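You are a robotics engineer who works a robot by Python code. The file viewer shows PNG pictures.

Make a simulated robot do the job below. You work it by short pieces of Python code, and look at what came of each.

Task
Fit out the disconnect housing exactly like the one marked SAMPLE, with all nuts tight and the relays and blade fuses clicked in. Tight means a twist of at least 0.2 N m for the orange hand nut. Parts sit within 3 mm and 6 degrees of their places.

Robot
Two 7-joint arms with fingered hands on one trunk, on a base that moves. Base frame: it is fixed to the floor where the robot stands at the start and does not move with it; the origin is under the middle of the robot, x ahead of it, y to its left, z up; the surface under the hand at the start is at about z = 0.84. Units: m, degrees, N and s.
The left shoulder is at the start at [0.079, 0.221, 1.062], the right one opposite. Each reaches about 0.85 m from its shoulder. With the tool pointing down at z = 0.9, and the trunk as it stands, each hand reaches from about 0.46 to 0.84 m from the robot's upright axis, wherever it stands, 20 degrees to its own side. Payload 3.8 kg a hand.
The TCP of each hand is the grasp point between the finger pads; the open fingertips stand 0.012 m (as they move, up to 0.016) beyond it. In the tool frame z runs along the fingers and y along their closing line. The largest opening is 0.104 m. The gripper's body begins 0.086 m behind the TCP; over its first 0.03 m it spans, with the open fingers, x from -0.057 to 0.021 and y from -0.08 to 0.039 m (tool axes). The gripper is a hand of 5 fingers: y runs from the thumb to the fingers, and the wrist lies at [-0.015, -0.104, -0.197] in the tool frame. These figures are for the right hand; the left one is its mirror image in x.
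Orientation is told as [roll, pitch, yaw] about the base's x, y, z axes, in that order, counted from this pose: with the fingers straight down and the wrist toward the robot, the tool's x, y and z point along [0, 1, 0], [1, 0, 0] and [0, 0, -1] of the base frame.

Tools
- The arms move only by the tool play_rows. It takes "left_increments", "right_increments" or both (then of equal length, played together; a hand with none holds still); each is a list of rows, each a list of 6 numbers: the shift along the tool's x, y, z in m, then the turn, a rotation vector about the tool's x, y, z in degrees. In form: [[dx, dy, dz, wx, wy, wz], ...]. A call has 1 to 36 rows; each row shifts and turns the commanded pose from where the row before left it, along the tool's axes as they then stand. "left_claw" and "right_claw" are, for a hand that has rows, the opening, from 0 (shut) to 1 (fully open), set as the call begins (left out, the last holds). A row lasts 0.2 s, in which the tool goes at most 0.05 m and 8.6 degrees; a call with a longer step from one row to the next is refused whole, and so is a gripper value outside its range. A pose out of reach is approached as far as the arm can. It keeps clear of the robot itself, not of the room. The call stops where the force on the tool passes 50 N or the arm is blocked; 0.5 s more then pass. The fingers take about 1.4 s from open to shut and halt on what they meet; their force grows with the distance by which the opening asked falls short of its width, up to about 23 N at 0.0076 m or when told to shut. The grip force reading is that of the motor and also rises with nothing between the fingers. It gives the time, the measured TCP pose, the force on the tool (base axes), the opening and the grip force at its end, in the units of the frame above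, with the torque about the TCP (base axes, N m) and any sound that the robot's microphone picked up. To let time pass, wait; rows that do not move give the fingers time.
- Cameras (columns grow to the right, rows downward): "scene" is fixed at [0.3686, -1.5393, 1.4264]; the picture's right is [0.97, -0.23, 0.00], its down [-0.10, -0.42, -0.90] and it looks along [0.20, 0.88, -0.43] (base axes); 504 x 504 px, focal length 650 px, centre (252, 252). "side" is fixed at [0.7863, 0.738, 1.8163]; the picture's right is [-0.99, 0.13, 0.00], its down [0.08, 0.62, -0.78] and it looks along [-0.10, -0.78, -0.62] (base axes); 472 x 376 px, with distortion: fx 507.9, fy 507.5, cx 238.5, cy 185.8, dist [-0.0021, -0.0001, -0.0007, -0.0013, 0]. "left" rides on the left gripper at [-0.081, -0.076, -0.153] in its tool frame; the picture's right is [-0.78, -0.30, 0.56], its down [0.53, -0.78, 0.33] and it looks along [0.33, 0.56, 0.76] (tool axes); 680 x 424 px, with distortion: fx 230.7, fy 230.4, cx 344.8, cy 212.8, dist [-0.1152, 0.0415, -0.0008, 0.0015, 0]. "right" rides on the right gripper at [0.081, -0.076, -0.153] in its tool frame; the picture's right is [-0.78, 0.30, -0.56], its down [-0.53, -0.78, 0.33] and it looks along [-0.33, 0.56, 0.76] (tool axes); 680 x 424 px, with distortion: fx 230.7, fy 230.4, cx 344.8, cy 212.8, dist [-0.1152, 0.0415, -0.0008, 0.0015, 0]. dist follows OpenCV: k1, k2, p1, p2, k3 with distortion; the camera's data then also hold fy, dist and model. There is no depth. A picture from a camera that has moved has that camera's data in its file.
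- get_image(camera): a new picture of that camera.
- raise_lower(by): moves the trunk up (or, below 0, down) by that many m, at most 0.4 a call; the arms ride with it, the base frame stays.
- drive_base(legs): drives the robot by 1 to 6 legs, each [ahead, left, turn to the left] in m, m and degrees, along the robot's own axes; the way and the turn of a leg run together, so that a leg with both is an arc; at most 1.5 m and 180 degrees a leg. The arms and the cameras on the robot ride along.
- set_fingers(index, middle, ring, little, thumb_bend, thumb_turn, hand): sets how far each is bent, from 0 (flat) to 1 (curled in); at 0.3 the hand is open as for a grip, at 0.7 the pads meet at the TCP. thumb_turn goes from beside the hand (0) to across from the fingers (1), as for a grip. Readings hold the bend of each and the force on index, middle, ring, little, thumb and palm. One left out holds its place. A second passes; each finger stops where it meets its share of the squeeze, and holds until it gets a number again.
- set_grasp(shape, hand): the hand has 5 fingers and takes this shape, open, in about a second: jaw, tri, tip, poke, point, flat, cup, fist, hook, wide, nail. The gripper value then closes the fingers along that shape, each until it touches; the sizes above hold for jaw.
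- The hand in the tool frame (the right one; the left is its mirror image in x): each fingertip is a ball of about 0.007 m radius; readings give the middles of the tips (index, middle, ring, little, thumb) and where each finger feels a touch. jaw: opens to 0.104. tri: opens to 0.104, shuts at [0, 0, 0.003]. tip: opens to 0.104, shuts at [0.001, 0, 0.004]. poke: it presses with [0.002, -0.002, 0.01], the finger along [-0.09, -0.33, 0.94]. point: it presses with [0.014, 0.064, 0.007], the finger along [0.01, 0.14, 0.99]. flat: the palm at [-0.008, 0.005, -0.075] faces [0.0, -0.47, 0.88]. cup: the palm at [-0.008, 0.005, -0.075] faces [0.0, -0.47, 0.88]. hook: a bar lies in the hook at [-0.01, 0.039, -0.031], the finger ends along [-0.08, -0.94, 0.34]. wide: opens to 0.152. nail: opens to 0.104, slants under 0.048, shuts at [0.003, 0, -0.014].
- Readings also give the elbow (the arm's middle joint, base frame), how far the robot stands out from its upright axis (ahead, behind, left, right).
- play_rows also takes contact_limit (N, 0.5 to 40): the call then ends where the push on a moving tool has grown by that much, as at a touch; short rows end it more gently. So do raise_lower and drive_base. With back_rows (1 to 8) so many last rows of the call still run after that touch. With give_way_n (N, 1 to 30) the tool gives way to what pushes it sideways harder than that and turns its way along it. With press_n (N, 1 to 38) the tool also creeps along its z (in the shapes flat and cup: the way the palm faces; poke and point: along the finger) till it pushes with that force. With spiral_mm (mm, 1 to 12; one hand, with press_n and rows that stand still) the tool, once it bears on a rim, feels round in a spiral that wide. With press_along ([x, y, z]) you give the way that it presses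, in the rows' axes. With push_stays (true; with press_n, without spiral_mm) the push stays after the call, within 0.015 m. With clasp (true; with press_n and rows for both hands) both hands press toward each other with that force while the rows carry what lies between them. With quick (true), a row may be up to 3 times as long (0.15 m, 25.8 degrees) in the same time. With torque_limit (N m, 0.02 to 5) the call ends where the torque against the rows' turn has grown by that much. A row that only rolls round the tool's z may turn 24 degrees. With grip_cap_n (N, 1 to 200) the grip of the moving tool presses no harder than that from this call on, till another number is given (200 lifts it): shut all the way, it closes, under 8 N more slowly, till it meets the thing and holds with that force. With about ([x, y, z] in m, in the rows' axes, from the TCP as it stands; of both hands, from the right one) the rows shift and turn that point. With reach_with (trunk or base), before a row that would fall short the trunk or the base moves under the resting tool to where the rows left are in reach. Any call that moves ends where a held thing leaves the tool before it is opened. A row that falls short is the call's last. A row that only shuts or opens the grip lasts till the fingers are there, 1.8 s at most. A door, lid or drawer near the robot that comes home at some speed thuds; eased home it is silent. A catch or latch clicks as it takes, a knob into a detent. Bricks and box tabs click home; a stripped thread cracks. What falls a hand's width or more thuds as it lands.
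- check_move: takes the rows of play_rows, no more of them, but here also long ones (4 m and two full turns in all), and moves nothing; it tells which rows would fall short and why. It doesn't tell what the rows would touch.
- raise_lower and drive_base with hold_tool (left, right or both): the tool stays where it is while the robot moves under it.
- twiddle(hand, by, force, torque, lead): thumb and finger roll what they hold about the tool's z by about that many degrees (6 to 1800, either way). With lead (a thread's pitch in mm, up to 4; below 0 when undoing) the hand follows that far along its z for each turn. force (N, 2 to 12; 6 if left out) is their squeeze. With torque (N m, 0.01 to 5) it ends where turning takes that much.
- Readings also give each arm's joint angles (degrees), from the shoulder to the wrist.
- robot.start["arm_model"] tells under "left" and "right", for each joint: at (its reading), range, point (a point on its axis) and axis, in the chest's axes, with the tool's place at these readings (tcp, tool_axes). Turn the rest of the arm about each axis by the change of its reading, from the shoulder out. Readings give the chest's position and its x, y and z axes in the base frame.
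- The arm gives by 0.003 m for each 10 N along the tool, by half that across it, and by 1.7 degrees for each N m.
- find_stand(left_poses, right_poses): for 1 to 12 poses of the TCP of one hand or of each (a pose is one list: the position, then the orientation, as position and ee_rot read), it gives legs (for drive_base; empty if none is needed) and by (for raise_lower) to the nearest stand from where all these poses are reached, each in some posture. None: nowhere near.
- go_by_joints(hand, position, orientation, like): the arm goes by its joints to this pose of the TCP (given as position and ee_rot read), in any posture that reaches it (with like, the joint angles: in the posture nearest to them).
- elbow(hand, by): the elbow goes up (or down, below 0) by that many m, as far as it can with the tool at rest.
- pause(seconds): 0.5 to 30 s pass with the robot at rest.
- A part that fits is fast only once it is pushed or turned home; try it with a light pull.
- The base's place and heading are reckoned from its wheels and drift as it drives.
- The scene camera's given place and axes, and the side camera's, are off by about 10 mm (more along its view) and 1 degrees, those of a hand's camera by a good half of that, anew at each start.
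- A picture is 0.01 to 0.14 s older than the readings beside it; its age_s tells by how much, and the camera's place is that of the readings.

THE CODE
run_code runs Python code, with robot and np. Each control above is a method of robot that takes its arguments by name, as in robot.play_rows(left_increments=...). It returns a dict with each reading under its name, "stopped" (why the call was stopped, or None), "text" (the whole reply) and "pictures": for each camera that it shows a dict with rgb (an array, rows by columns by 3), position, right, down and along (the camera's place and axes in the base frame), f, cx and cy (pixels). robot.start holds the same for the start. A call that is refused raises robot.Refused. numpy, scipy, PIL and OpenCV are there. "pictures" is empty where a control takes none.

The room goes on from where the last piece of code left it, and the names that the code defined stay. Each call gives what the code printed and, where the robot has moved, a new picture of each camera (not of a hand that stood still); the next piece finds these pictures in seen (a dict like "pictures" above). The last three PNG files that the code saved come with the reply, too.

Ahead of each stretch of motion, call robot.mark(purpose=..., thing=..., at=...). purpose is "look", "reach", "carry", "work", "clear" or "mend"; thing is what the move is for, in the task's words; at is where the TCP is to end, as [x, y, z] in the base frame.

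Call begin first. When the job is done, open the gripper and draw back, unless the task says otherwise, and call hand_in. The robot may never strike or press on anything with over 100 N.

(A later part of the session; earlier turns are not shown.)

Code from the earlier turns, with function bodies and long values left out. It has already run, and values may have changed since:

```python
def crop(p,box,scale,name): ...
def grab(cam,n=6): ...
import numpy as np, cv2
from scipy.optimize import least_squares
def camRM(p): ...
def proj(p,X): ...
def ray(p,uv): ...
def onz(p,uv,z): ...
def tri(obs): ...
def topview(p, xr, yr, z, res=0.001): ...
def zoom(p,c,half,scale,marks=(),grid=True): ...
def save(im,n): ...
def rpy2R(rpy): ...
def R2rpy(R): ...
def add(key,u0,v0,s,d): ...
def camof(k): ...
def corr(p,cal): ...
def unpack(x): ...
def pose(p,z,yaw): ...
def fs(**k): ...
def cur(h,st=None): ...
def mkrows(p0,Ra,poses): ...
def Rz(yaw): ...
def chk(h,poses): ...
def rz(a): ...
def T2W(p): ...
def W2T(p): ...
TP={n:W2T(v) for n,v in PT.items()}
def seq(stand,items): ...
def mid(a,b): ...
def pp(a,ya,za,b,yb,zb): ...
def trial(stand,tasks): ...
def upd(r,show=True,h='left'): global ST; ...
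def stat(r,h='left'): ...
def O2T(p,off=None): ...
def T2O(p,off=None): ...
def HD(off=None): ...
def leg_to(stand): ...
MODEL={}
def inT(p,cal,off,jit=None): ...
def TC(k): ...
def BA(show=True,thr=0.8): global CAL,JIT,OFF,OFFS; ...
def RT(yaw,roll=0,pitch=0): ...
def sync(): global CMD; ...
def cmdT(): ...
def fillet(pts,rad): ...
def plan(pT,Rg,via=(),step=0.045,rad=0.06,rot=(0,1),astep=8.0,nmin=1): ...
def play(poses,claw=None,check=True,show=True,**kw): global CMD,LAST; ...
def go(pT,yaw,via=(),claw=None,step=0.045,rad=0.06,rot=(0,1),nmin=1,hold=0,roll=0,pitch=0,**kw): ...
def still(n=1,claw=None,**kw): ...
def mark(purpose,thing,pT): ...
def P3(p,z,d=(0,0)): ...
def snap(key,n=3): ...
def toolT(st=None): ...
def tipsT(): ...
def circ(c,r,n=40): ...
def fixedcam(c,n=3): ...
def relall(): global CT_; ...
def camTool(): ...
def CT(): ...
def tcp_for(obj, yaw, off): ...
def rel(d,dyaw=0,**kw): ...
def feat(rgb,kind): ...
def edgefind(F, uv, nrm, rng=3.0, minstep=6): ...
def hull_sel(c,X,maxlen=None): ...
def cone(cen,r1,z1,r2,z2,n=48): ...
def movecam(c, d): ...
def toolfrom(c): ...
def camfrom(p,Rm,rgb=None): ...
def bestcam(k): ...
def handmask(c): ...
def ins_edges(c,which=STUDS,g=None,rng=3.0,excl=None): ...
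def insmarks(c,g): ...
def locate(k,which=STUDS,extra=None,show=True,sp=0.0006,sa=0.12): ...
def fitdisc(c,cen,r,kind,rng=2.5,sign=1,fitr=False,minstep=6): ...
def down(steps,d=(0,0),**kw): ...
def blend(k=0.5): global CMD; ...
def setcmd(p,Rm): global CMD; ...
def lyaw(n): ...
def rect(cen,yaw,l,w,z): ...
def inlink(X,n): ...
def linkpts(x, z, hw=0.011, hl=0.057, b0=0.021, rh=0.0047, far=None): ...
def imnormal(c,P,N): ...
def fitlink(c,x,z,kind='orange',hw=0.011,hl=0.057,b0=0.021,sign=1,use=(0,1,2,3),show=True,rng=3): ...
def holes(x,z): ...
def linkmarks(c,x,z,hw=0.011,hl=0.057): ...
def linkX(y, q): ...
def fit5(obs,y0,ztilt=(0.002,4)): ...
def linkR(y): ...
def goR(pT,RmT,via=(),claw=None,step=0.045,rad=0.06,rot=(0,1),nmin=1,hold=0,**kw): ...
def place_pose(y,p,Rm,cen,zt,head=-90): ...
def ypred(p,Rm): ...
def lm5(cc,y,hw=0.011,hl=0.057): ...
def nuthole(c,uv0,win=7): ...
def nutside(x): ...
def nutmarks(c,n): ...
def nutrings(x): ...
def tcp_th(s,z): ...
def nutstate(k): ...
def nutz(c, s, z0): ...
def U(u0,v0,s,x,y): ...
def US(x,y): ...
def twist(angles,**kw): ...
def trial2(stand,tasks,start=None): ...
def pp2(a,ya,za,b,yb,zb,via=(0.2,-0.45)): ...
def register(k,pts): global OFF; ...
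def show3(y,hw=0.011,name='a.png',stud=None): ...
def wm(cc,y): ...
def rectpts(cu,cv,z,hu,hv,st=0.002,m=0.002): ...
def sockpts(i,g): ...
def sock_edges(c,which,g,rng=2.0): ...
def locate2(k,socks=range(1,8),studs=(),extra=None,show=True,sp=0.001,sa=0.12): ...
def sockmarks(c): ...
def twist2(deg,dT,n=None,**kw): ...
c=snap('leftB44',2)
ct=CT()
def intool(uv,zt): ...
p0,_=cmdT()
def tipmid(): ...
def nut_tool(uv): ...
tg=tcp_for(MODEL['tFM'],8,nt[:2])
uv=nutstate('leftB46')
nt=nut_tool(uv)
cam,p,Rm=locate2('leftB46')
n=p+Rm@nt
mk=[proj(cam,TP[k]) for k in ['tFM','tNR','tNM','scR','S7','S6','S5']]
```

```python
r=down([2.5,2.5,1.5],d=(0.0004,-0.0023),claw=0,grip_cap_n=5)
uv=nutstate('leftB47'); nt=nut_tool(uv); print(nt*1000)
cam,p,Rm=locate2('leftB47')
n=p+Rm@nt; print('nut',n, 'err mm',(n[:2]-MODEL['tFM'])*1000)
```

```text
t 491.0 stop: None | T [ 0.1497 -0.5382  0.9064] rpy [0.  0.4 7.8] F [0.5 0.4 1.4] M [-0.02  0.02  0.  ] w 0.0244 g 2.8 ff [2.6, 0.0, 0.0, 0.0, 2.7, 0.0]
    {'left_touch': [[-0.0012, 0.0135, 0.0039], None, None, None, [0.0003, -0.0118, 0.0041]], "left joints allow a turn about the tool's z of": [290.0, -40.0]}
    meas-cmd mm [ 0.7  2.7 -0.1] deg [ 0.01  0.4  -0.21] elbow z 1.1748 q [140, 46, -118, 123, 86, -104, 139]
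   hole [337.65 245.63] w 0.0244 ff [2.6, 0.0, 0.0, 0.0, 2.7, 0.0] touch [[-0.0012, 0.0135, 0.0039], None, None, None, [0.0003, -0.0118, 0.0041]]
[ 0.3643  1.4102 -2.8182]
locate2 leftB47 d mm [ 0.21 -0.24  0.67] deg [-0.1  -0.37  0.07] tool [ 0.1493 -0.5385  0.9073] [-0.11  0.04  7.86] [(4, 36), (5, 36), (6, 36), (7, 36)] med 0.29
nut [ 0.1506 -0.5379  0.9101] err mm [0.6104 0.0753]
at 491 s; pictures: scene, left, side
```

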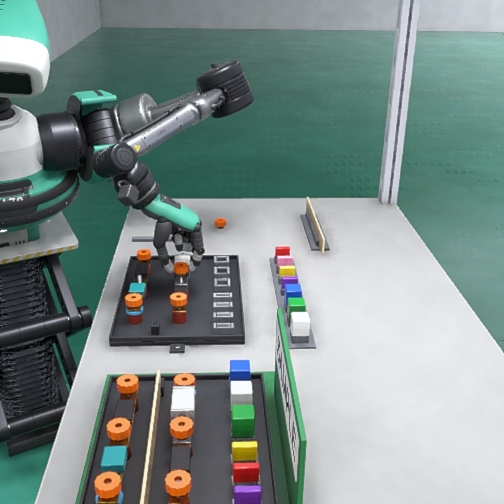

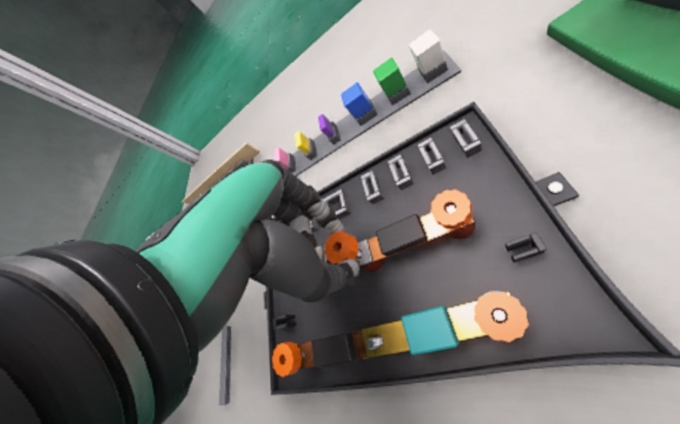

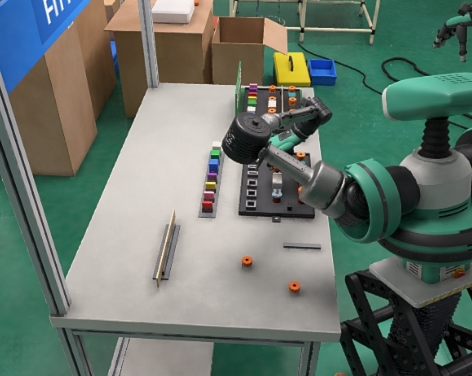

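```python
r=down([1,1,1,1,1,1,1,1,1,1,0.7,0.6],d=(-0.0005,0.0),contact_limit=2.5)
uv=nutstate('leftB48')
cam,p,Rm=locate2('leftB48')
print(nutz(cam,'FM',0.899))
mk=[proj(cam,TP[n]) for n in ['tFM','tNM','scR','S5','S6']]
save(zoom(cam,(360,255),60,8,marks=mk),'z.png')
```

```text
t 492.6 stop: stopped in row 6 (left hand): the force on the tool changed by as much as was asked; the commanded pose now lies on the row's line, as far along as the tool got | T [ 0.1492 -0.5383  0.9041] rpy [-0.   0.4  7.7] F [ 0.4  0.4 -0.2] M [ 0.03 -0.04  0.  ] w 0.0242 g 2.8 ff [2.7, 0.0, 0.0, 0.0, 2.2, 0.1]
    {'left_touch': [[-0.0009, 0.0137, 0.0039], None, None, None, [0.0, -0.0116, 0.0033]], "left joints allow a turn about the tool's z of": [290.0, -40.0], 'stopped in row 6 (left hand)': "the force on the tool changed by as much as was asked; the commanded pose now lies on the row's line, as far along as the tool got"}
    meas-cmd mm [0.7 2.6 8.9] deg [ 0.01  0.4  -0.31] elbow z 1.1727 q [139, 46, -118, 123, 85, -104, 140]
   hole [337.88 245.12] w 0.0242 ff [2.7, 0.0, 0.0, 0.0, 2.2, 0.1] touch [[-0.0009, 0.0137, 0.0039], None, None, None, [0.0, -0.0116, 0.0033]]
locate2 leftB48 d mm [-0.49 -0.04  0.16] deg [-0.11 -0.14  0.1 ] tool [ 0.148  -0.5383  0.9042] [-0.11  0.23  7.78] [(4, 36), (5, 36), (6, 36), (7, 36)] med 0.27
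(np.float64(0.906780388615239), array([ 0.0632, -0.1658]), array([337.89  , 245.1151]))
at 493 s; pictures: scene, left, side, z.png
```

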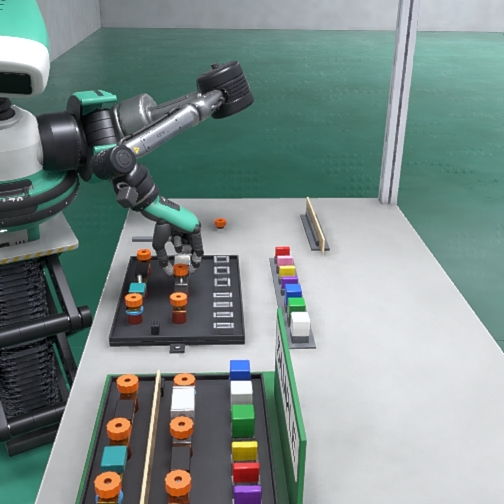

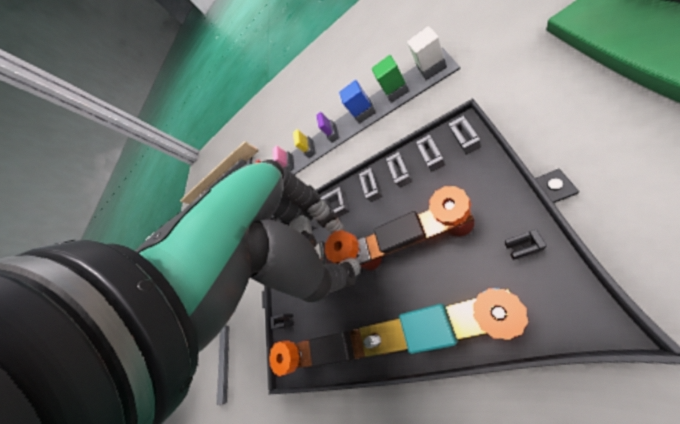

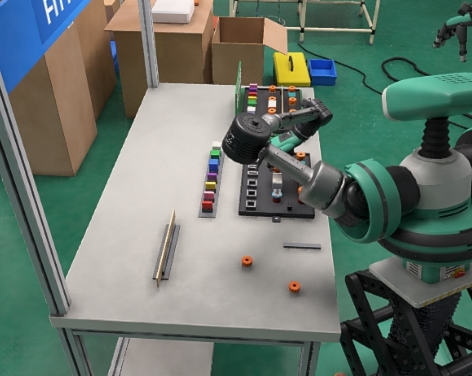

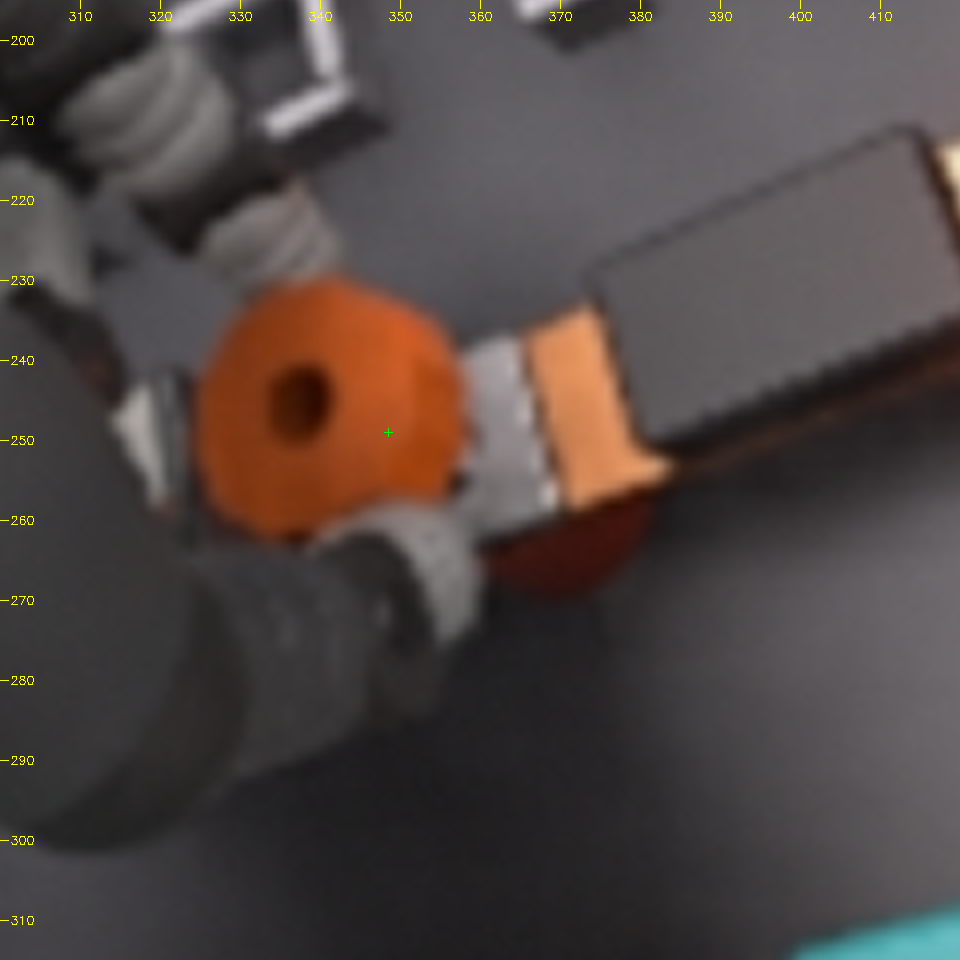

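```python
setcmd(p,Rm)
r=down([0.5,0.7,1,1,1,1,1,1,0.7,0.5],d=(0.0001,0.0),contact_limit=2.5)
uv=nutstate('leftB49')
cam,p,Rm=locate2('leftB49')
print(nutz(cam,'FM',0.899))
mk=[proj(cam,TP[n]) for n in ['tFM','tNM','scR','S5','S6']]
save(zoom(cam,(360,255),60,8,marks=mk),'z.png')
```

```text
t 495.5 stop: None | T [ 0.1497 -0.5387  0.8966] rpy [-0.1  0.4  7.7] F [ 0.1 -0.1  0.8] M [0.   0.   0.02] w 0.0232 g 2.6 ff [2.6, 0.0, 0.0, 0.0, 2.8, 0.0]
    {'left_touch': [[-0.001, 0.0138, 0.0037], None, None, None, [0.0017, -0.0122, 0.0029]], "left joints allow a turn about the tool's z of": [290.0, -40.0]}
    meas-cmd mm [ 1.7 -0.4  0.8] deg [ 0.01  0.17 -0.09] elbow z 1.1705 q [138, 46, -119, 123, 84, -104, 140]
   hole [337.73 245.59] w 0.0232 ff [2.6, 0.0, 0.0, 0.0, 2.8, 0.0] touch [[-0.001, 0.0138, 0.0037], None, None, None, [0.0017, -0.0122, 0.0029]]
locate2 leftB49 d mm [-0.38  0.17  0.13] deg [-0.08 -0.14  0.08] tool [ 0.149  -0.5383  0.896 ] [-0.18  0.28  7.77] [(4, 36), (5, 36), (6, 35), (7, 36)] med 0.3
(np.float64(0.8993010170483697), array([-0.0913,  0.2428]), array([337.7296, 245.5917]))
at 496 s; pictures: scene, left, side, z.png
```

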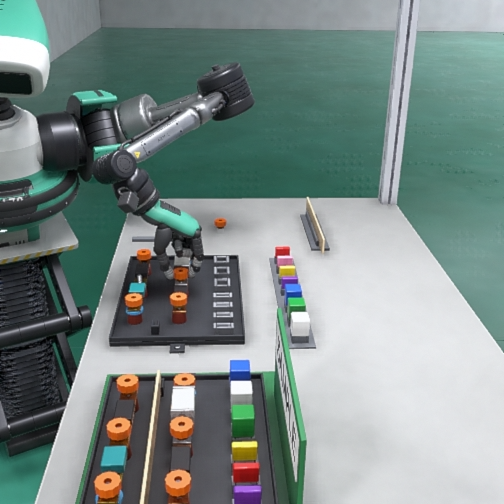

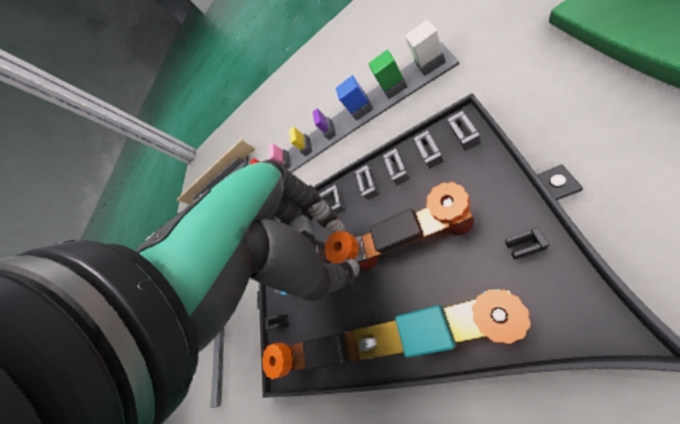

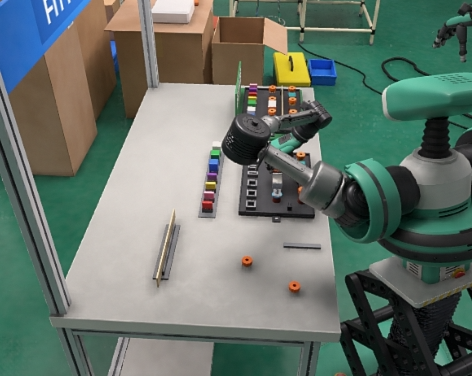

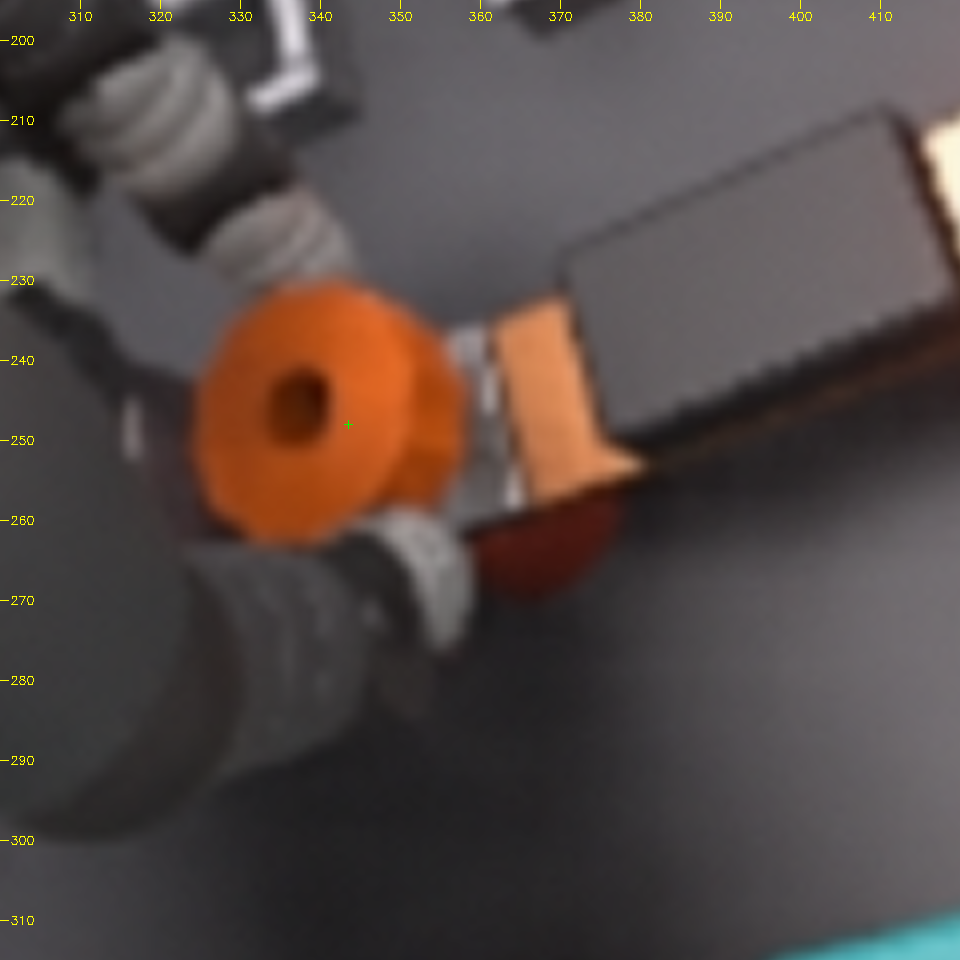

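```python
setcmd(p,Rm)
mark('work','hand nut',P3(MODEL['tFM'],0.893))
r=down([0.6,0.6],d=(0.0008,0.0002),contact_limit=3)
still(1,claw=0.17,grip_cap_n=200)
r=upd(robot.twiddle(hand='left',by=1100,force=9,lead=1.35))
sync()
uv=nutstate('leftB50')
cam,p,Rm=locate2('leftB50')
print(nutz(cam,'FM',0.896))
print('stud in tool',Rm.T@(P3(MODEL['tFM'],0.889)-p)*1000, LAST['left_fingertips'][0],LAST['left_fingertips'][4])
mk=[proj(cam,TP[n]) for n in ['tFM','tNM','scR','S5','S6']]
save(zoom(cam,(360,255),60,8,marks=mk),'z.png')
```

```text
t 496.4 stop: None | T [ 0.1505 -0.5371  0.8945] rpy [-0.1  0.4  7.7] F [-0.2 -0.   3.4] M [ 0.    0.   -0.03] w 0.0226 g 4.9 ff [3.8, 0.0, 0.0, 0.0, 3.7, 0.1]
    {'left_touch': [[-0.0013, 0.0138, 0.0038], None, None, None, [0.0012, -0.0118, 0.0029]], "left joints allow a turn about the tool's z of": [290.0, -40.0]}
    meas-cmd mm [ 0.7  1.  -0.3] deg [ 0.08  0.12 -0.08] elbow z 1.1672 q [138, 46, -119, 123, 84, -103, 140]
t 497.1 stop: None | T [ 0.1504 -0.5367  0.8942] rpy [-0.1  0.4  7.7] F [-0.5  1.3  2. ] M [-0.02 -0.   -0.02] w 0.0226 g 14.4 ff [12.3, 0.0, 0.0, 0.0, 12.1, 0.0]
    {'left_mean force': [-0.21, 0.98, 2.32], 'left_touch': [[-0.0007, 0.0149, 0.003], None, None, None, [0.0004, -0.012, 0.0034]], 'right_mean force': [-0.02, 0.02, -0.27], "left joints allow a turn about the tool's z of": [290.0, -40.0]}
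    meas-cmd mm [ 0.7  1.4 -0.6] deg [ 0.08  0.12 -0.08] elbow z 1.1672 q [138, 46, -119, 123, 84, -103, 140]
t 568.1 stop: None | T [ 0.1289 -0.5455  0.8947] rpy [  -0.5   -0.2 -120.4] F [-20.9 -10.8   1. ] M [0.17 0.16 0.23] w 0.0291 g 0.0 ff [0.0, 0.0, 0.1, 0.0, 36.7, 0.0]
    {'left_mean force': [-14.13, -3.42, 0.92], 'left_touch': [None, None, None, None, [-0.0007, -0.024, 0.0009]], 'right_mean force': [-0.04, -0.01, -0.06], 'fingers rolled': 1100.0, 'strokes': 29}
   hole [340.74 254.69] w 0.0291 ff [0.0, 0.0, 0.1, 0.0, 36.7, 0.0] touch [[-0.0007, 0.0149, 0.003], None, None, None, [0.0004, -0.012, 0.0034]]
locate2 leftB50 d mm [-0.37  0.19  1.02] deg [ 0.   -0.27  0.06] tool [ 0.1282 -0.5452  0.8953] [  -0.18   -0.04 -120.36] [(3, 36), (4, 36), (5, 17)] med 0.44
(np.float64(0.9032227960063468), array([ 0.734 , -3.4881]), array([325.2991, 276.9682]))
stud in tool [ 15.1731 -17.2707   6.2444] [-0.0001, 0.0189, 0.0037] [-0.0013, -0.0168, 0.0027]
at 568 s; pictures: scene, right, left, side, z.png
```

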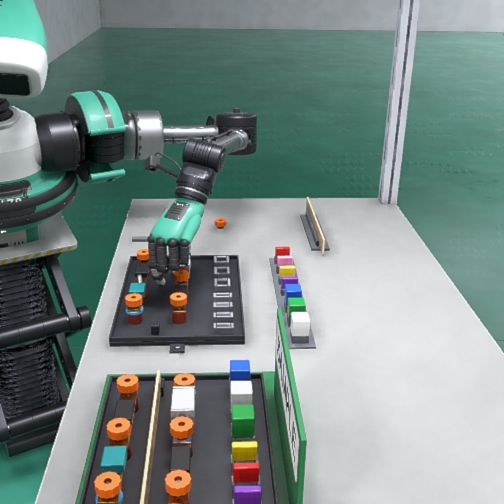

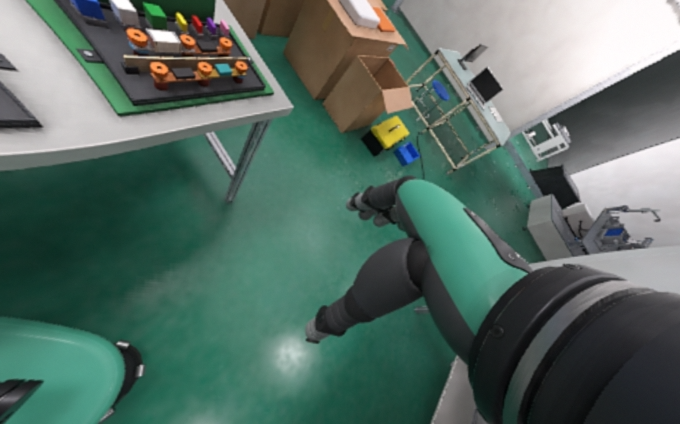

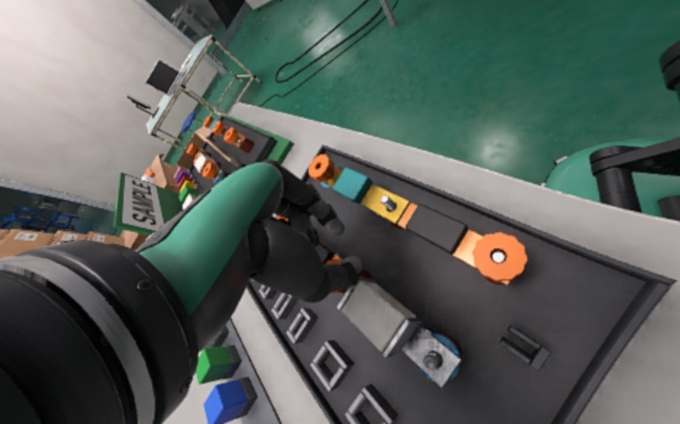

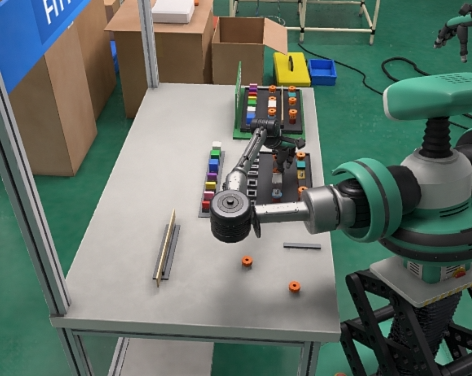

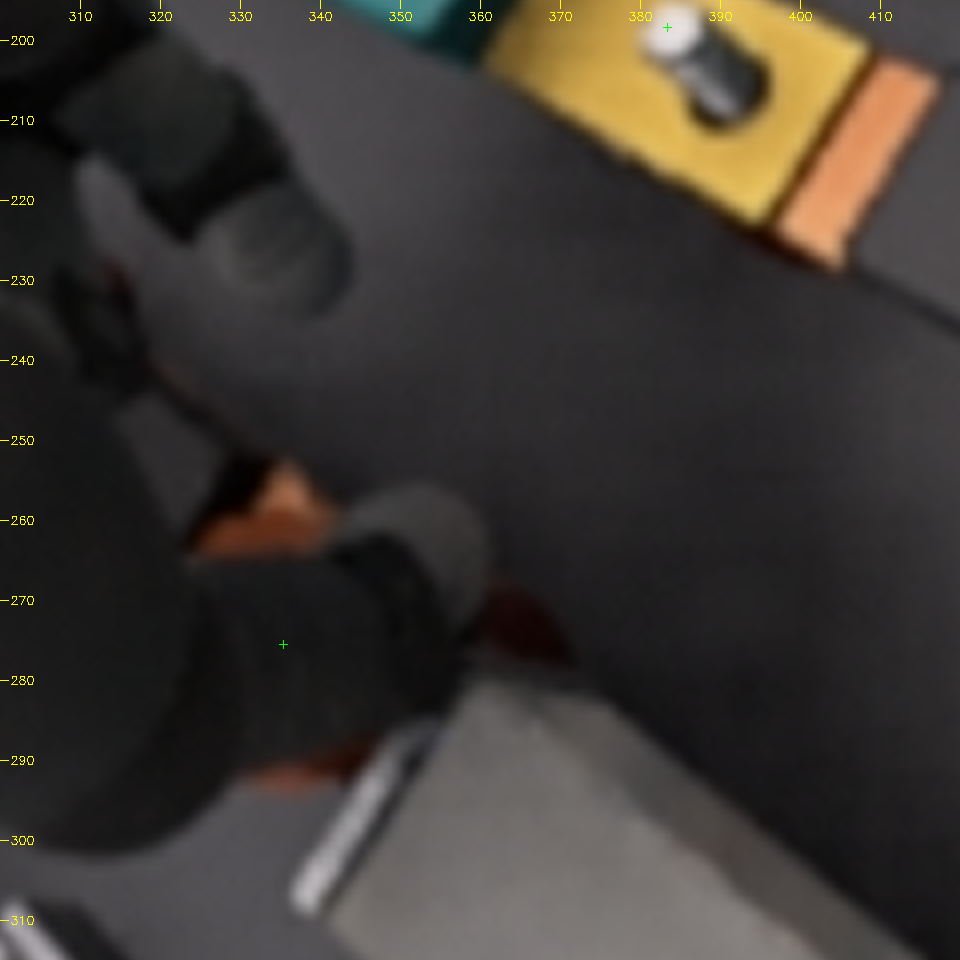

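```python
print([l for l in r['text'].split('\n') if not l.startswith('right_')])
mark('mend','hand nut',(0.118,-0.55,0.915))
sync()
p0,rp=cmdT(); d=np.array([-0.89,-0.46,0])
ps=[(T2O(p0+d*s),CMD[1]) for s in (0.003,0.006,0.009,0.009)]
r=play(ps)
```

```text
['t: 568.1', 'left_position: [0.4911, -0.4742, 0.8947]', 'left_ee_rot: [-0.5, -0.2, -129.5]', 'left_ft_force: [-22.3, -7.4, 1.0]', 'left_mean force: [-14.13, -3.42, 0.92]', 'left_ft_torque: [0.19, 0.13, 0.23]', 'left_width: 0.0291', 'left_gripper_force: 0.0', 'left_shape: tip', 'left_bend: [0.58, 0.93, 0.95, 0.96, 0.6, 1.0]', 'left_finger forces: [0.0, 0.0, 0.1, 0.0, 36.7, 0.0]', 'left_fingertips: [[-0.0006, 0.021, 0.0039], [0.0095, -0.0034, -0.0473], [0.0257, -0.0071, -0.0556], [0.0366, -0.0092, -0.0617], [-0.0038, -0.018, 0.0023]]', 'left_touch: [-, -, -, -, [-0.0007, -0.024, 0.0009]]', 'left_joint angles: [91.9, 79.0, -70.4, 124.4, 101.3, -61.0, -14.3]', 'left_elbow: [0.6914, -0.0961, 1.0508]', 'trunk travel left (down, up): [-0.146, 0.31]', 'robot x, y, heading: [0.1648, -0.0971, -71.5]', 'stands out: [0.541, 0.382, 0.569, 0.554]', 'chest position: [0.1751, -0.1422, 1.0662]', 'chest axes: [[0.3048, -0.919, -0.25], [0.9494, 0.314, 0.0036], [0.0752, -0.2385, 0.9682]]', 'fingers rolled: 1100.0', 'strokes: 29']
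t 569.4 stop: None | T [ 0.1207 -0.5463  0.8959] rpy [  -0.4   -0.4 -120.3] F [-16.7  -6.9   4.2] M [0.22 0.12 0.25] w 0.0292 g 0.0 ff [0.0, 0.1, 0.0, 0.1, 34.2, 0.1]
    {'left_touch': [None, None, None, None, [0.0029, -0.0287, 0.0032]], "left joints allow a turn about the tool's z of": [170.0, -180.0]}
    meas-cmd mm [-0.2  3.3  1.2] deg [-0.22  0.05  0.1 ] elbow z 1.0488 q [92, 78, -70, 125, 100, -61, -13]
at 569 s; pictures: scene, left, side
```

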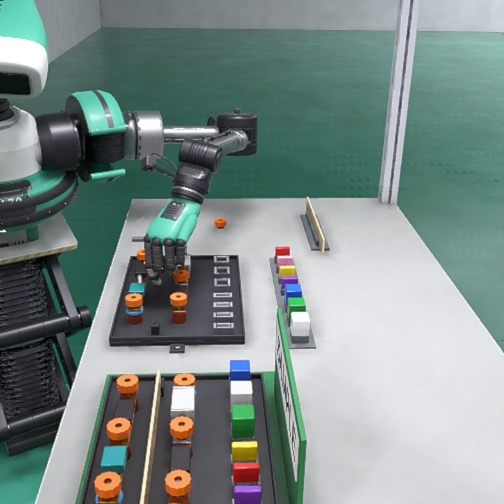

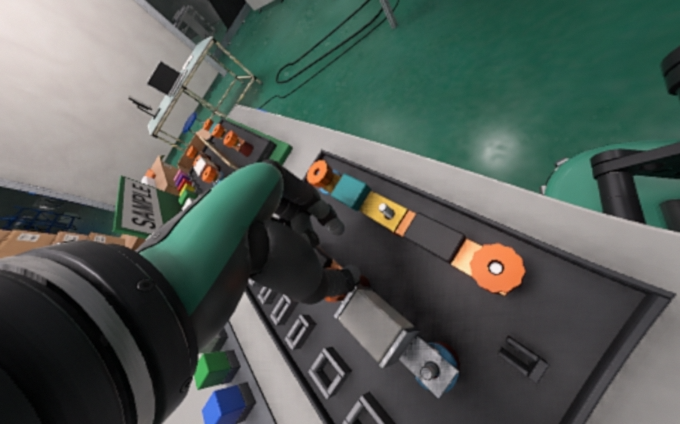

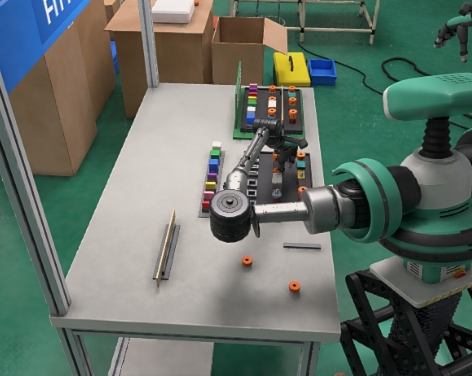

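```python
print(LAST['left_fingertips'],LAST['left_bend'])
p0,rp=cmdT(); d=np.array([-0.89,-0.46,0])
ps=[(T2O(p0+d*s),CMD[1]) for s in (0.002,0.004,0.005,0.005)]
r=play(ps,claw=0.15)
print(LAST['left_fingertips'],LAST['left_bend'])
```

```text
[[-0.0006, 0.021, 0.0039], [0.0095, -0.0034, -0.0473], [0.0257, -0.0071, -0.0556], [0.0366, -0.0092, -0.0617], [0.0021, -0.0227, 0.0029]] [0.58, 0.93, 0.95, 0.96, 0.56, 1.0]
t 570.7 stop: None | T [ 0.1249 -0.548   0.894 ] rpy [   0.1   -0.3 -120.3] F [-2.6 -1.   0.2] M [ 0.03 -0.02  0.03] w 0.0147 g 0.1 ff [0.1, 0.0, 0.0, 0.0, 3.1, 0.1]
    {'left_touch': [None, None, None, None, [0.0059, -0.0167, -0.0021]], "left joints allow a turn about the tool's z of": [170.0, -180.0]}
    meas-cmd mm [ 8.5  4.  -0.7] deg [-0.46 -0.4   0.1 ] elbow z 1.0438 q [92, 78, -70, 125, 100, -61, -13]
[[-0.001, 0.0127, 0.0026], [0.0087, -0.0039, -0.0481], [0.0258, -0.0067, -0.057], [0.0357, -0.0072, -0.0629], [-0.0024, -0.0112, 0.0017]] [0.67, 0.94, 0.96, 0.97, 0.65, 1.0]
at 571 s; pictures: scene, left, side
```

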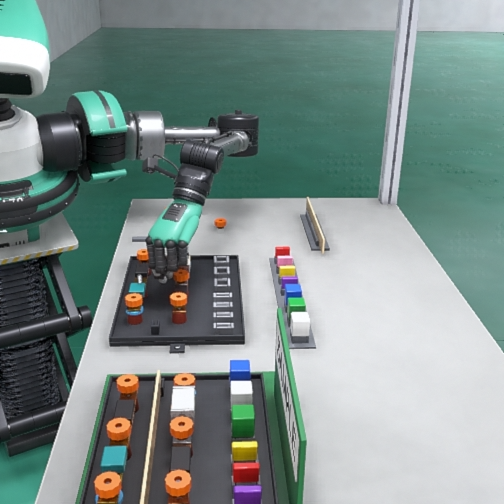

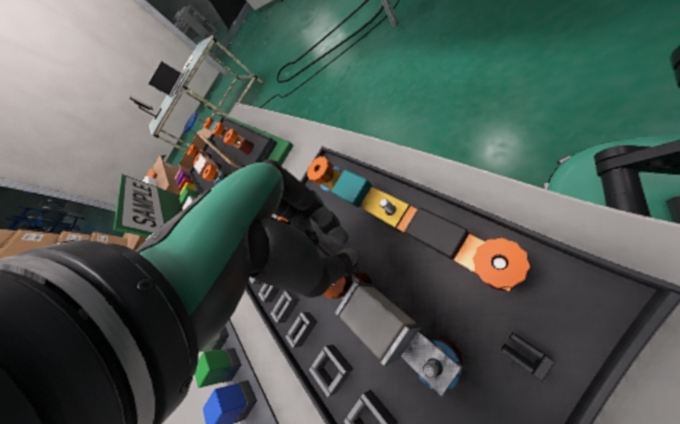

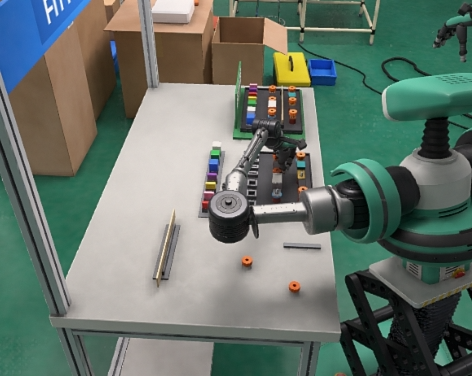

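```python
sync()
p0,rp=cmdT()
ps=[(T2O(p0+np.array(v)),CMD[1]) for v in [(-0.003,-0.0015,0),(-0.005,-0.002,0.004),(-0.005,-0.002,0.014),(-0.003,-0.001,0.026)]]
r=play(ps)
r=go(P3(MODEL['tFM'],0.918),8,via=[(0.135,-0.544,0.926)],claw=0.31,step=0.02,rad=0.01,hold=1)
c=snap('leftB51')
cam,p,Rm=locate2('leftB51')
print(nutz(cam,'FM',0.896))
mk=[proj(cam,TP[n]) for n in ['tFM','tNM','tFL','scR','S5','S6']]
save(zoom(cam,(360,255),100,7,marks=mk),'z.png')
```

```text
t 572.0 stop: None | T [ 0.1235 -0.5472  0.9203] rpy [   0.1   -0.2 -120.2] F [-0.5  0.6 -0.5] M [ 0.02 -0.01  0.  ] w 0.0177 g 0.0 ff [0.0, 0.0, 0.0, 0.0, 0.0, 0.1]
    {"left joints allow a turn about the tool's z of": [170.0, -180.0]}
    meas-cmd mm [1.6 1.8 0.3] deg [ 0.08 -0.06  0.1 ] elbow z 1.0498 q [94, 77, -68, 124, 102, -64, -11]
t 576.2 stop: None | T [ 0.1521 -0.5371  0.9173] rpy [-0.4 -0.2  8.1] F [-0.5  0.2  0.2] M [0.01 0.01 0.01] w 0.0327 g 0.2 ff [0.0, 0.0, 0.0, 0.0, 0.1, 0.1]
    {"left joints allow a turn about the tool's z of": [290.0, -60.0]}
    meas-cmd mm [ 2.1  0.9 -0.7] deg [-0.4  -0.19  0.09] elbow z 1.1274 q [126, 49, -102, 123, 80, -115, 138]
locate2 leftB51 d mm [-1.01 -0.46  0.37] deg [-0.06 -0.14  0.02] tool [ 0.1505 -0.5376  0.9177] [-0.41 -0.34  8.1 ] [(4, 36), (5, 36), (6, 36), (7, 36)] med 0.31
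(np.float64(0.8957308615183843), array([ 0.1006, -0.2602]), array([354.6385, 253.691 ]))
at 576 s; pictures: scene, left, side, z.png
```

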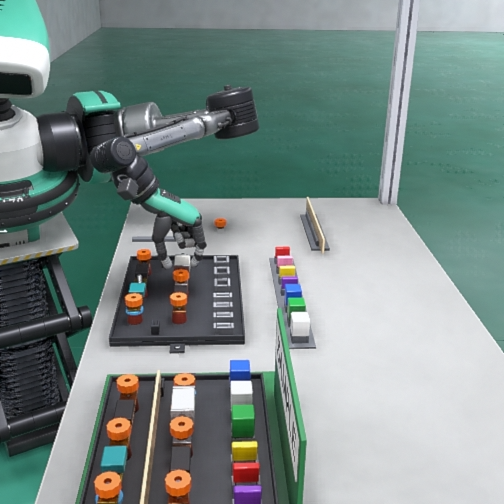

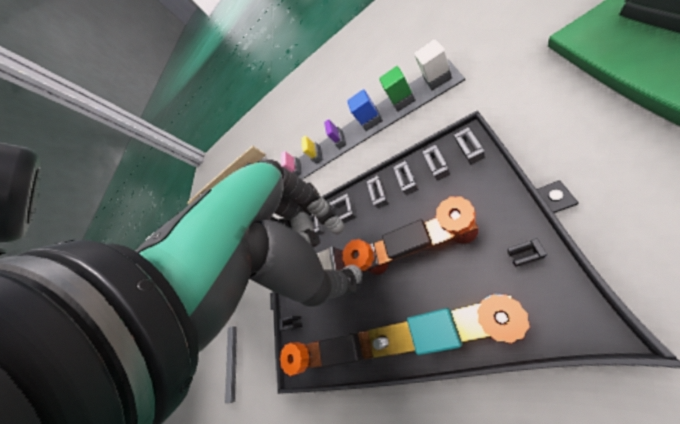

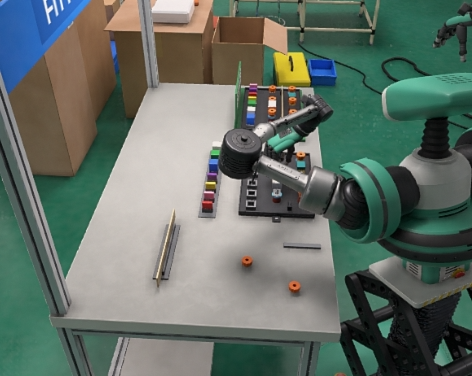

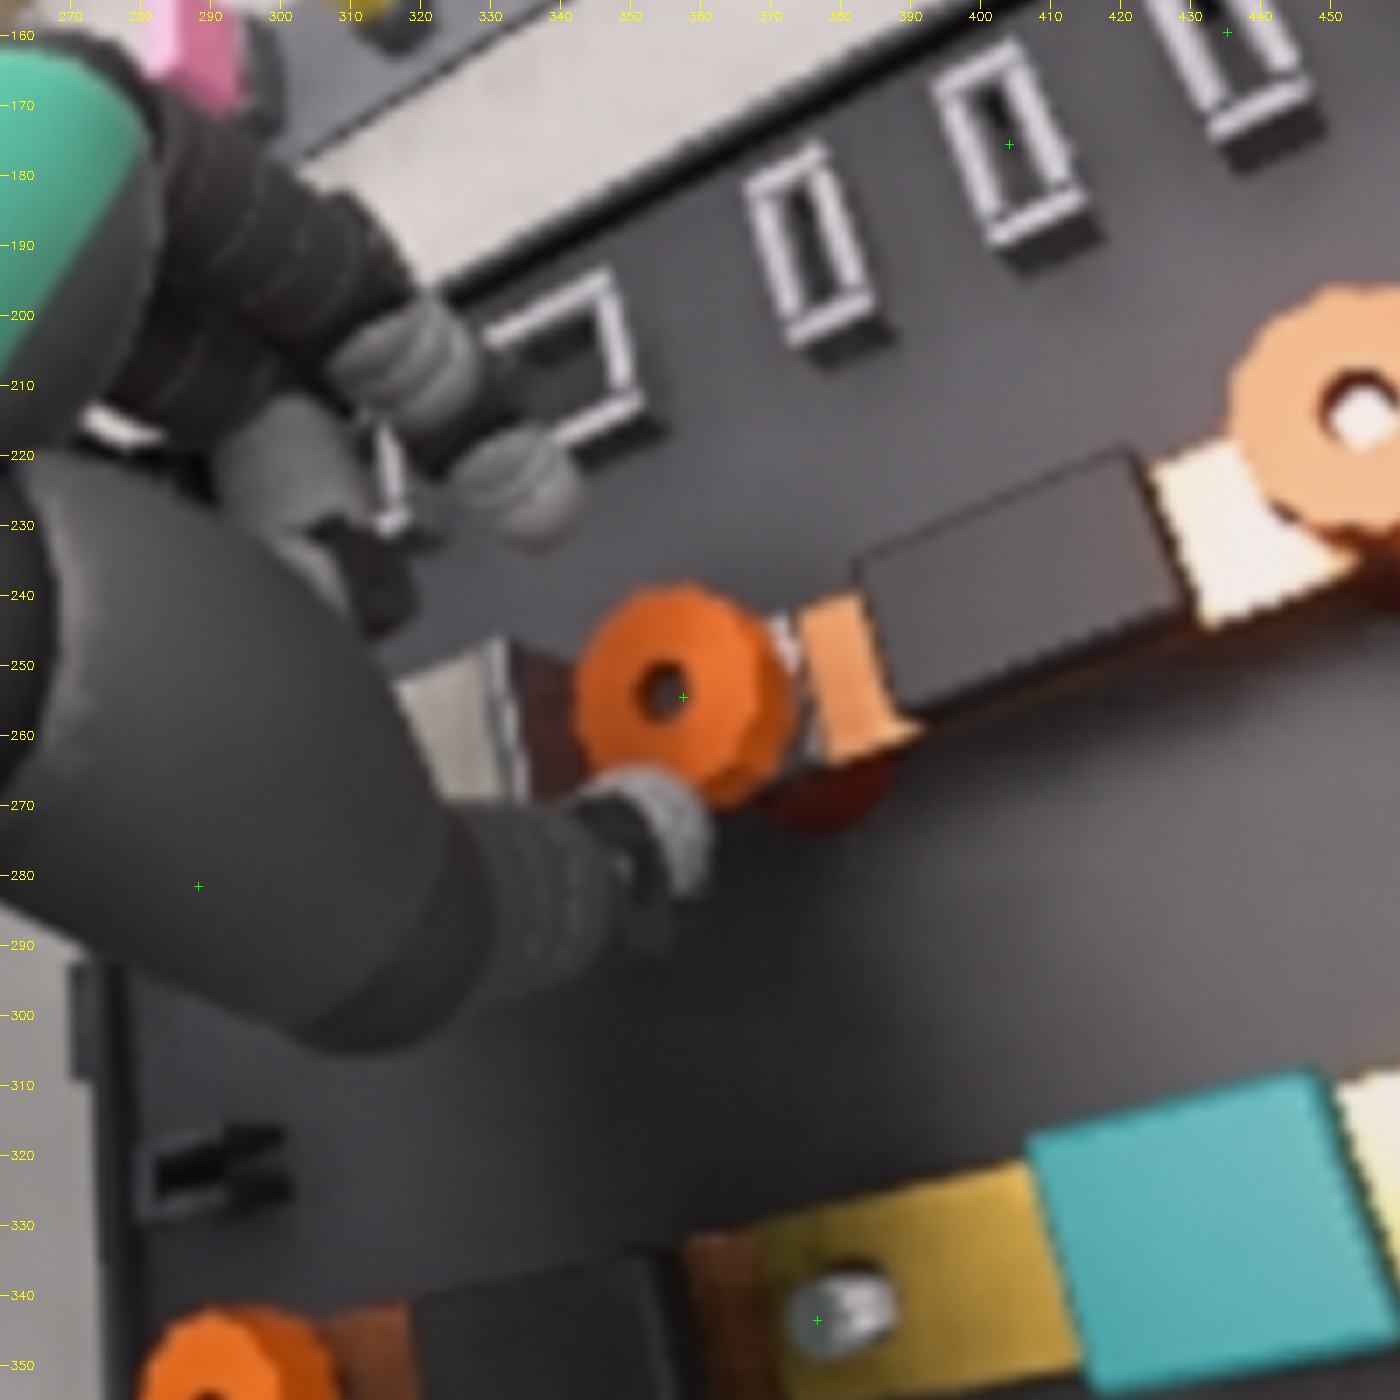

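```python
setcmd(p,Rm)
mark('work','hand nut',P3(MODEL['tFM'],0.893))
r=go(P3(MODEL['tFM'],0.893),8,via=[P3(MODEL['tFM'],0.908)],step=0.007,rad=0.002,hold=1)
def studtool(key,s,socks=range(1,8)):
    global cam,p,Rm
    c=snap(key,2); cam,p,Rm=locate2(key,socks)
    q=Rm.T@(P3(MODEL['t'+s],0.889)-p)
    print('stud in tool',(q*1000).round(2),'tips',LAST['left_fingertips'][0],LAST['left_fingertips'][4]); return q
q=studtool('leftB52','FM')
print(nutz(cam,'FM',0.896))
```

```text
t 577.6 stop: None | T [ 0.1497 -0.5377  0.8934] rpy [0.2 0.1 7.9] F [ 0.5 -0.6  1. ] M [ 0.03 -0.02 -0.01] w 0.0327 g 0.1 ff [0.0, 0.1, 0.1, 0.0, 0.1, 0.1]
    {"left joints allow a turn about the tool's z of": [290.0, -40.0]}
    meas-cmd mm [-0.3  0.3  0.4] deg [ 0.2   0.1  -0.11] elbow z 1.1495 q [132, 47, -113, 123, 82, -108, 140]
locate2 leftB52 d mm [-0.03 -0.01  0.18] deg [-0.08 -0.17  0.08] tool [ 0.1495 -0.5388  0.893 ] [ 0.19 -0.08  7.99] [(4, 36), (5, 36), (6, 36), (7, 36)] med 0.28
stud in tool [0.69 0.64 4.  ] tips [0.0002, 0.0231, 0.0044] [0.0006, -0.0239, 0.0027]
(np.float64(0.8946760511976511), array([-0.0325,  0.0877]), array([338.4524, 246.933 ]))
at 578 s; pictures: scene, left, side
```

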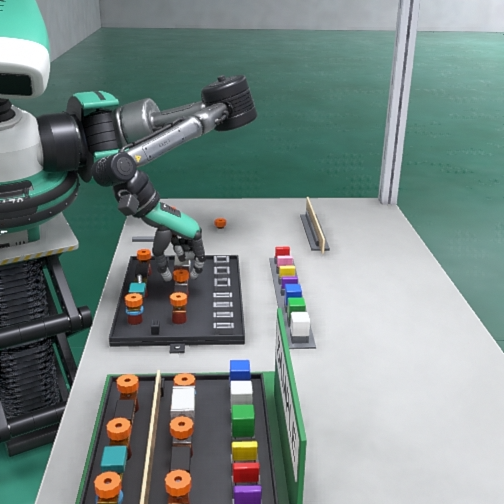

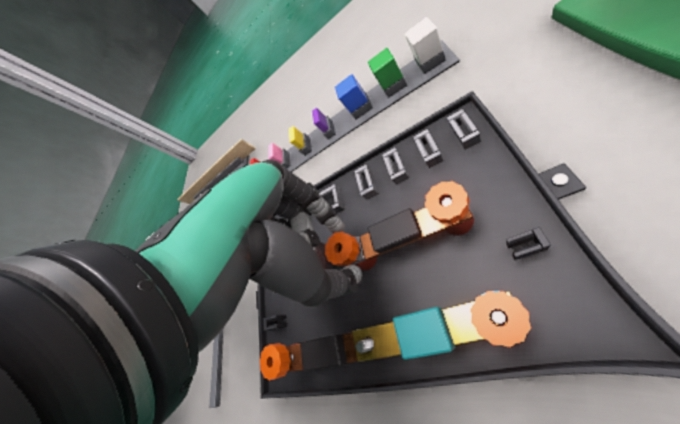

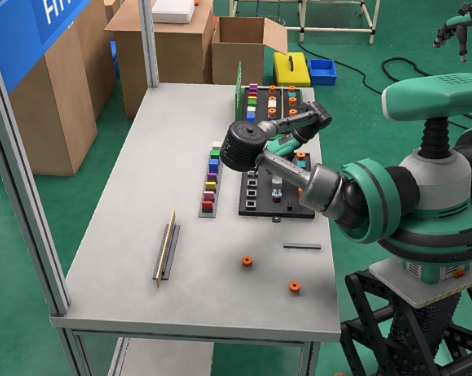

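```python
d=(Rm@np.array([0.0004,0.0008,0]))[:2]
r=down([0,0,0,0,0],d=d,claw=0)
m0=LAST['left_ft_torque'][2]
r=twist2(15,(0,0),torque_limit=max(0.05,0.28-m0))
q=studtool('leftB53','FM')
```

```text
t 579.6 stop: None | T [ 0.1502 -0.5377  0.8924] rpy [0.3 0.2 7.7] F [-0.3 -1.2  0. ] M [-0.04  0.   -0.1 ] w 0.0187 g 23.0 ff [21.4, 0.0, 0.1, 0.0, 21.7, 0.0]
    {'left_mean force': [-0.72, -1.25, 0.09], 'left_touch': [[0.001, 0.0127, 0.0047], None, None, None, [-0.0003, -0.0134, 0.0027]], 'right_mean force': [0.19, 0.05, -0.01], "left joints allow a turn about the tool's z of": [290.0, -40.0]}
    meas-cmd mm [-0.5 -0.2 -0.6] deg [ 0.3   0.19 -0.31] elbow z 1.1534 q [134, 47, -115, 123, 82, -106, 140]
t 582.0 stop: None | T [ 0.1495 -0.5365  0.8925] rpy [ 0.   0.3 -7.2] F [-1.8  2.8  0.8] M [-0.02  0.01  0.13] w 0.0192 g 23.3 ff [20.2, 0.0, 0.1, 0.0, 22.1, 0.1]
    {'left_touch': [[-0.0005, 0.0136, 0.0043], None, None, None, [-0.0021, -0.014, 0.0028]], "left joints allow a turn about the tool's z of": [280.0, -70.0]}
    meas-cmd mm [-1.2  1.  -0.5] deg [ 0.08  0.29 -0.21] elbow z 1.1468 q [135, 52, -115, 129, 75, -101, 127]
locate2 leftB53 d mm [ 0.33 -0.08  0.6 ] deg [-0.08 -0.07  0.08] tool [ 0.1499 -0.5369  0.8917] [ 0.04  0.29 -7.11] [(4, 36), (5, 36), (6, 36), (7, 36)] med 0.15
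stud in tool [-1.07  0.24  2.74] tips [0.0011, 0.0169, 0.0035] [-0.0028, -0.0174, 0.0031]
at 582 s; pictures: scene, left, side
```

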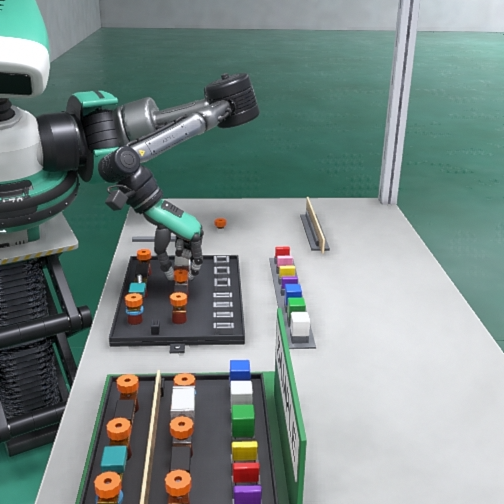

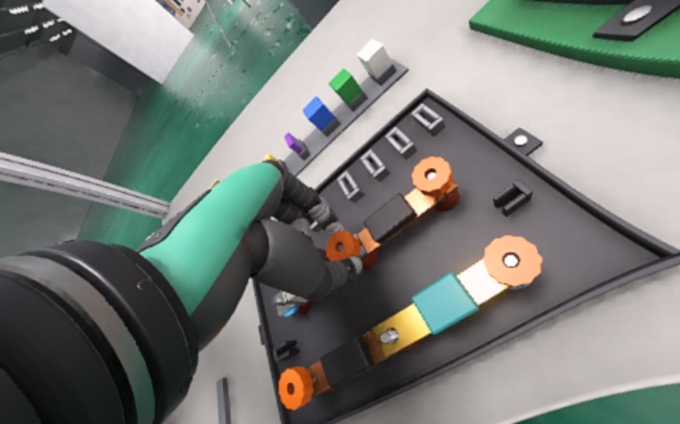

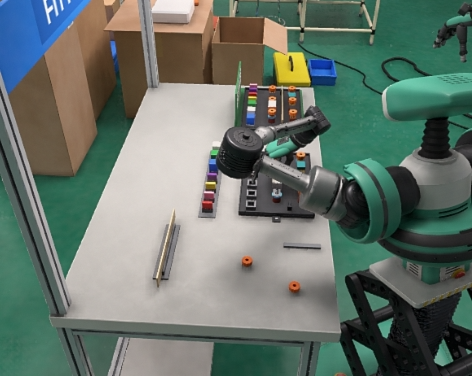

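```python
r=twist2(13.5,(0,0),torque_limit=0.15)
q=studtool('leftB54','FM')
```

```text
t 585.1 stop: None | T [ 0.1502 -0.5386  0.892 ] rpy [  0.2   0.2 -20.4] F [-2.9  0.   0.2] M [-0.01 -0.01  0.22] w 0.0194 g 23.4 ff [20.6, 0.0, 0.0, 0.0, 23.7, 0.0]
    {'left_touch': [[-0.0002, 0.0133, 0.0036], None, None, None, [-0.0006, -0.0134, 0.0036]], "left joints allow a turn about the tool's z of": [270.0, -70.0]}
    meas-cmd mm [-0.5 -1.1 -1. ] deg [0.27 0.08 0.09] elbow z 1.1355 q [135, 58, -115, 133, 70, -96, 114]
locate2 leftB54 d mm [0.09 0.33 0.2 ] deg [-0.03 -0.03  0.04] tool [ 0.1502 -0.5379  0.8918] [  0.23   0.2  -20.33] [(5, 36), (6, 36), (7, 36)] med 0.12
stud in tool [-0.17 -0.09  2.79] tips [0.0011, 0.0169, 0.0035] [-0.0015, -0.0169, 0.0026]
at 585 s; pictures: scene, left, side
```

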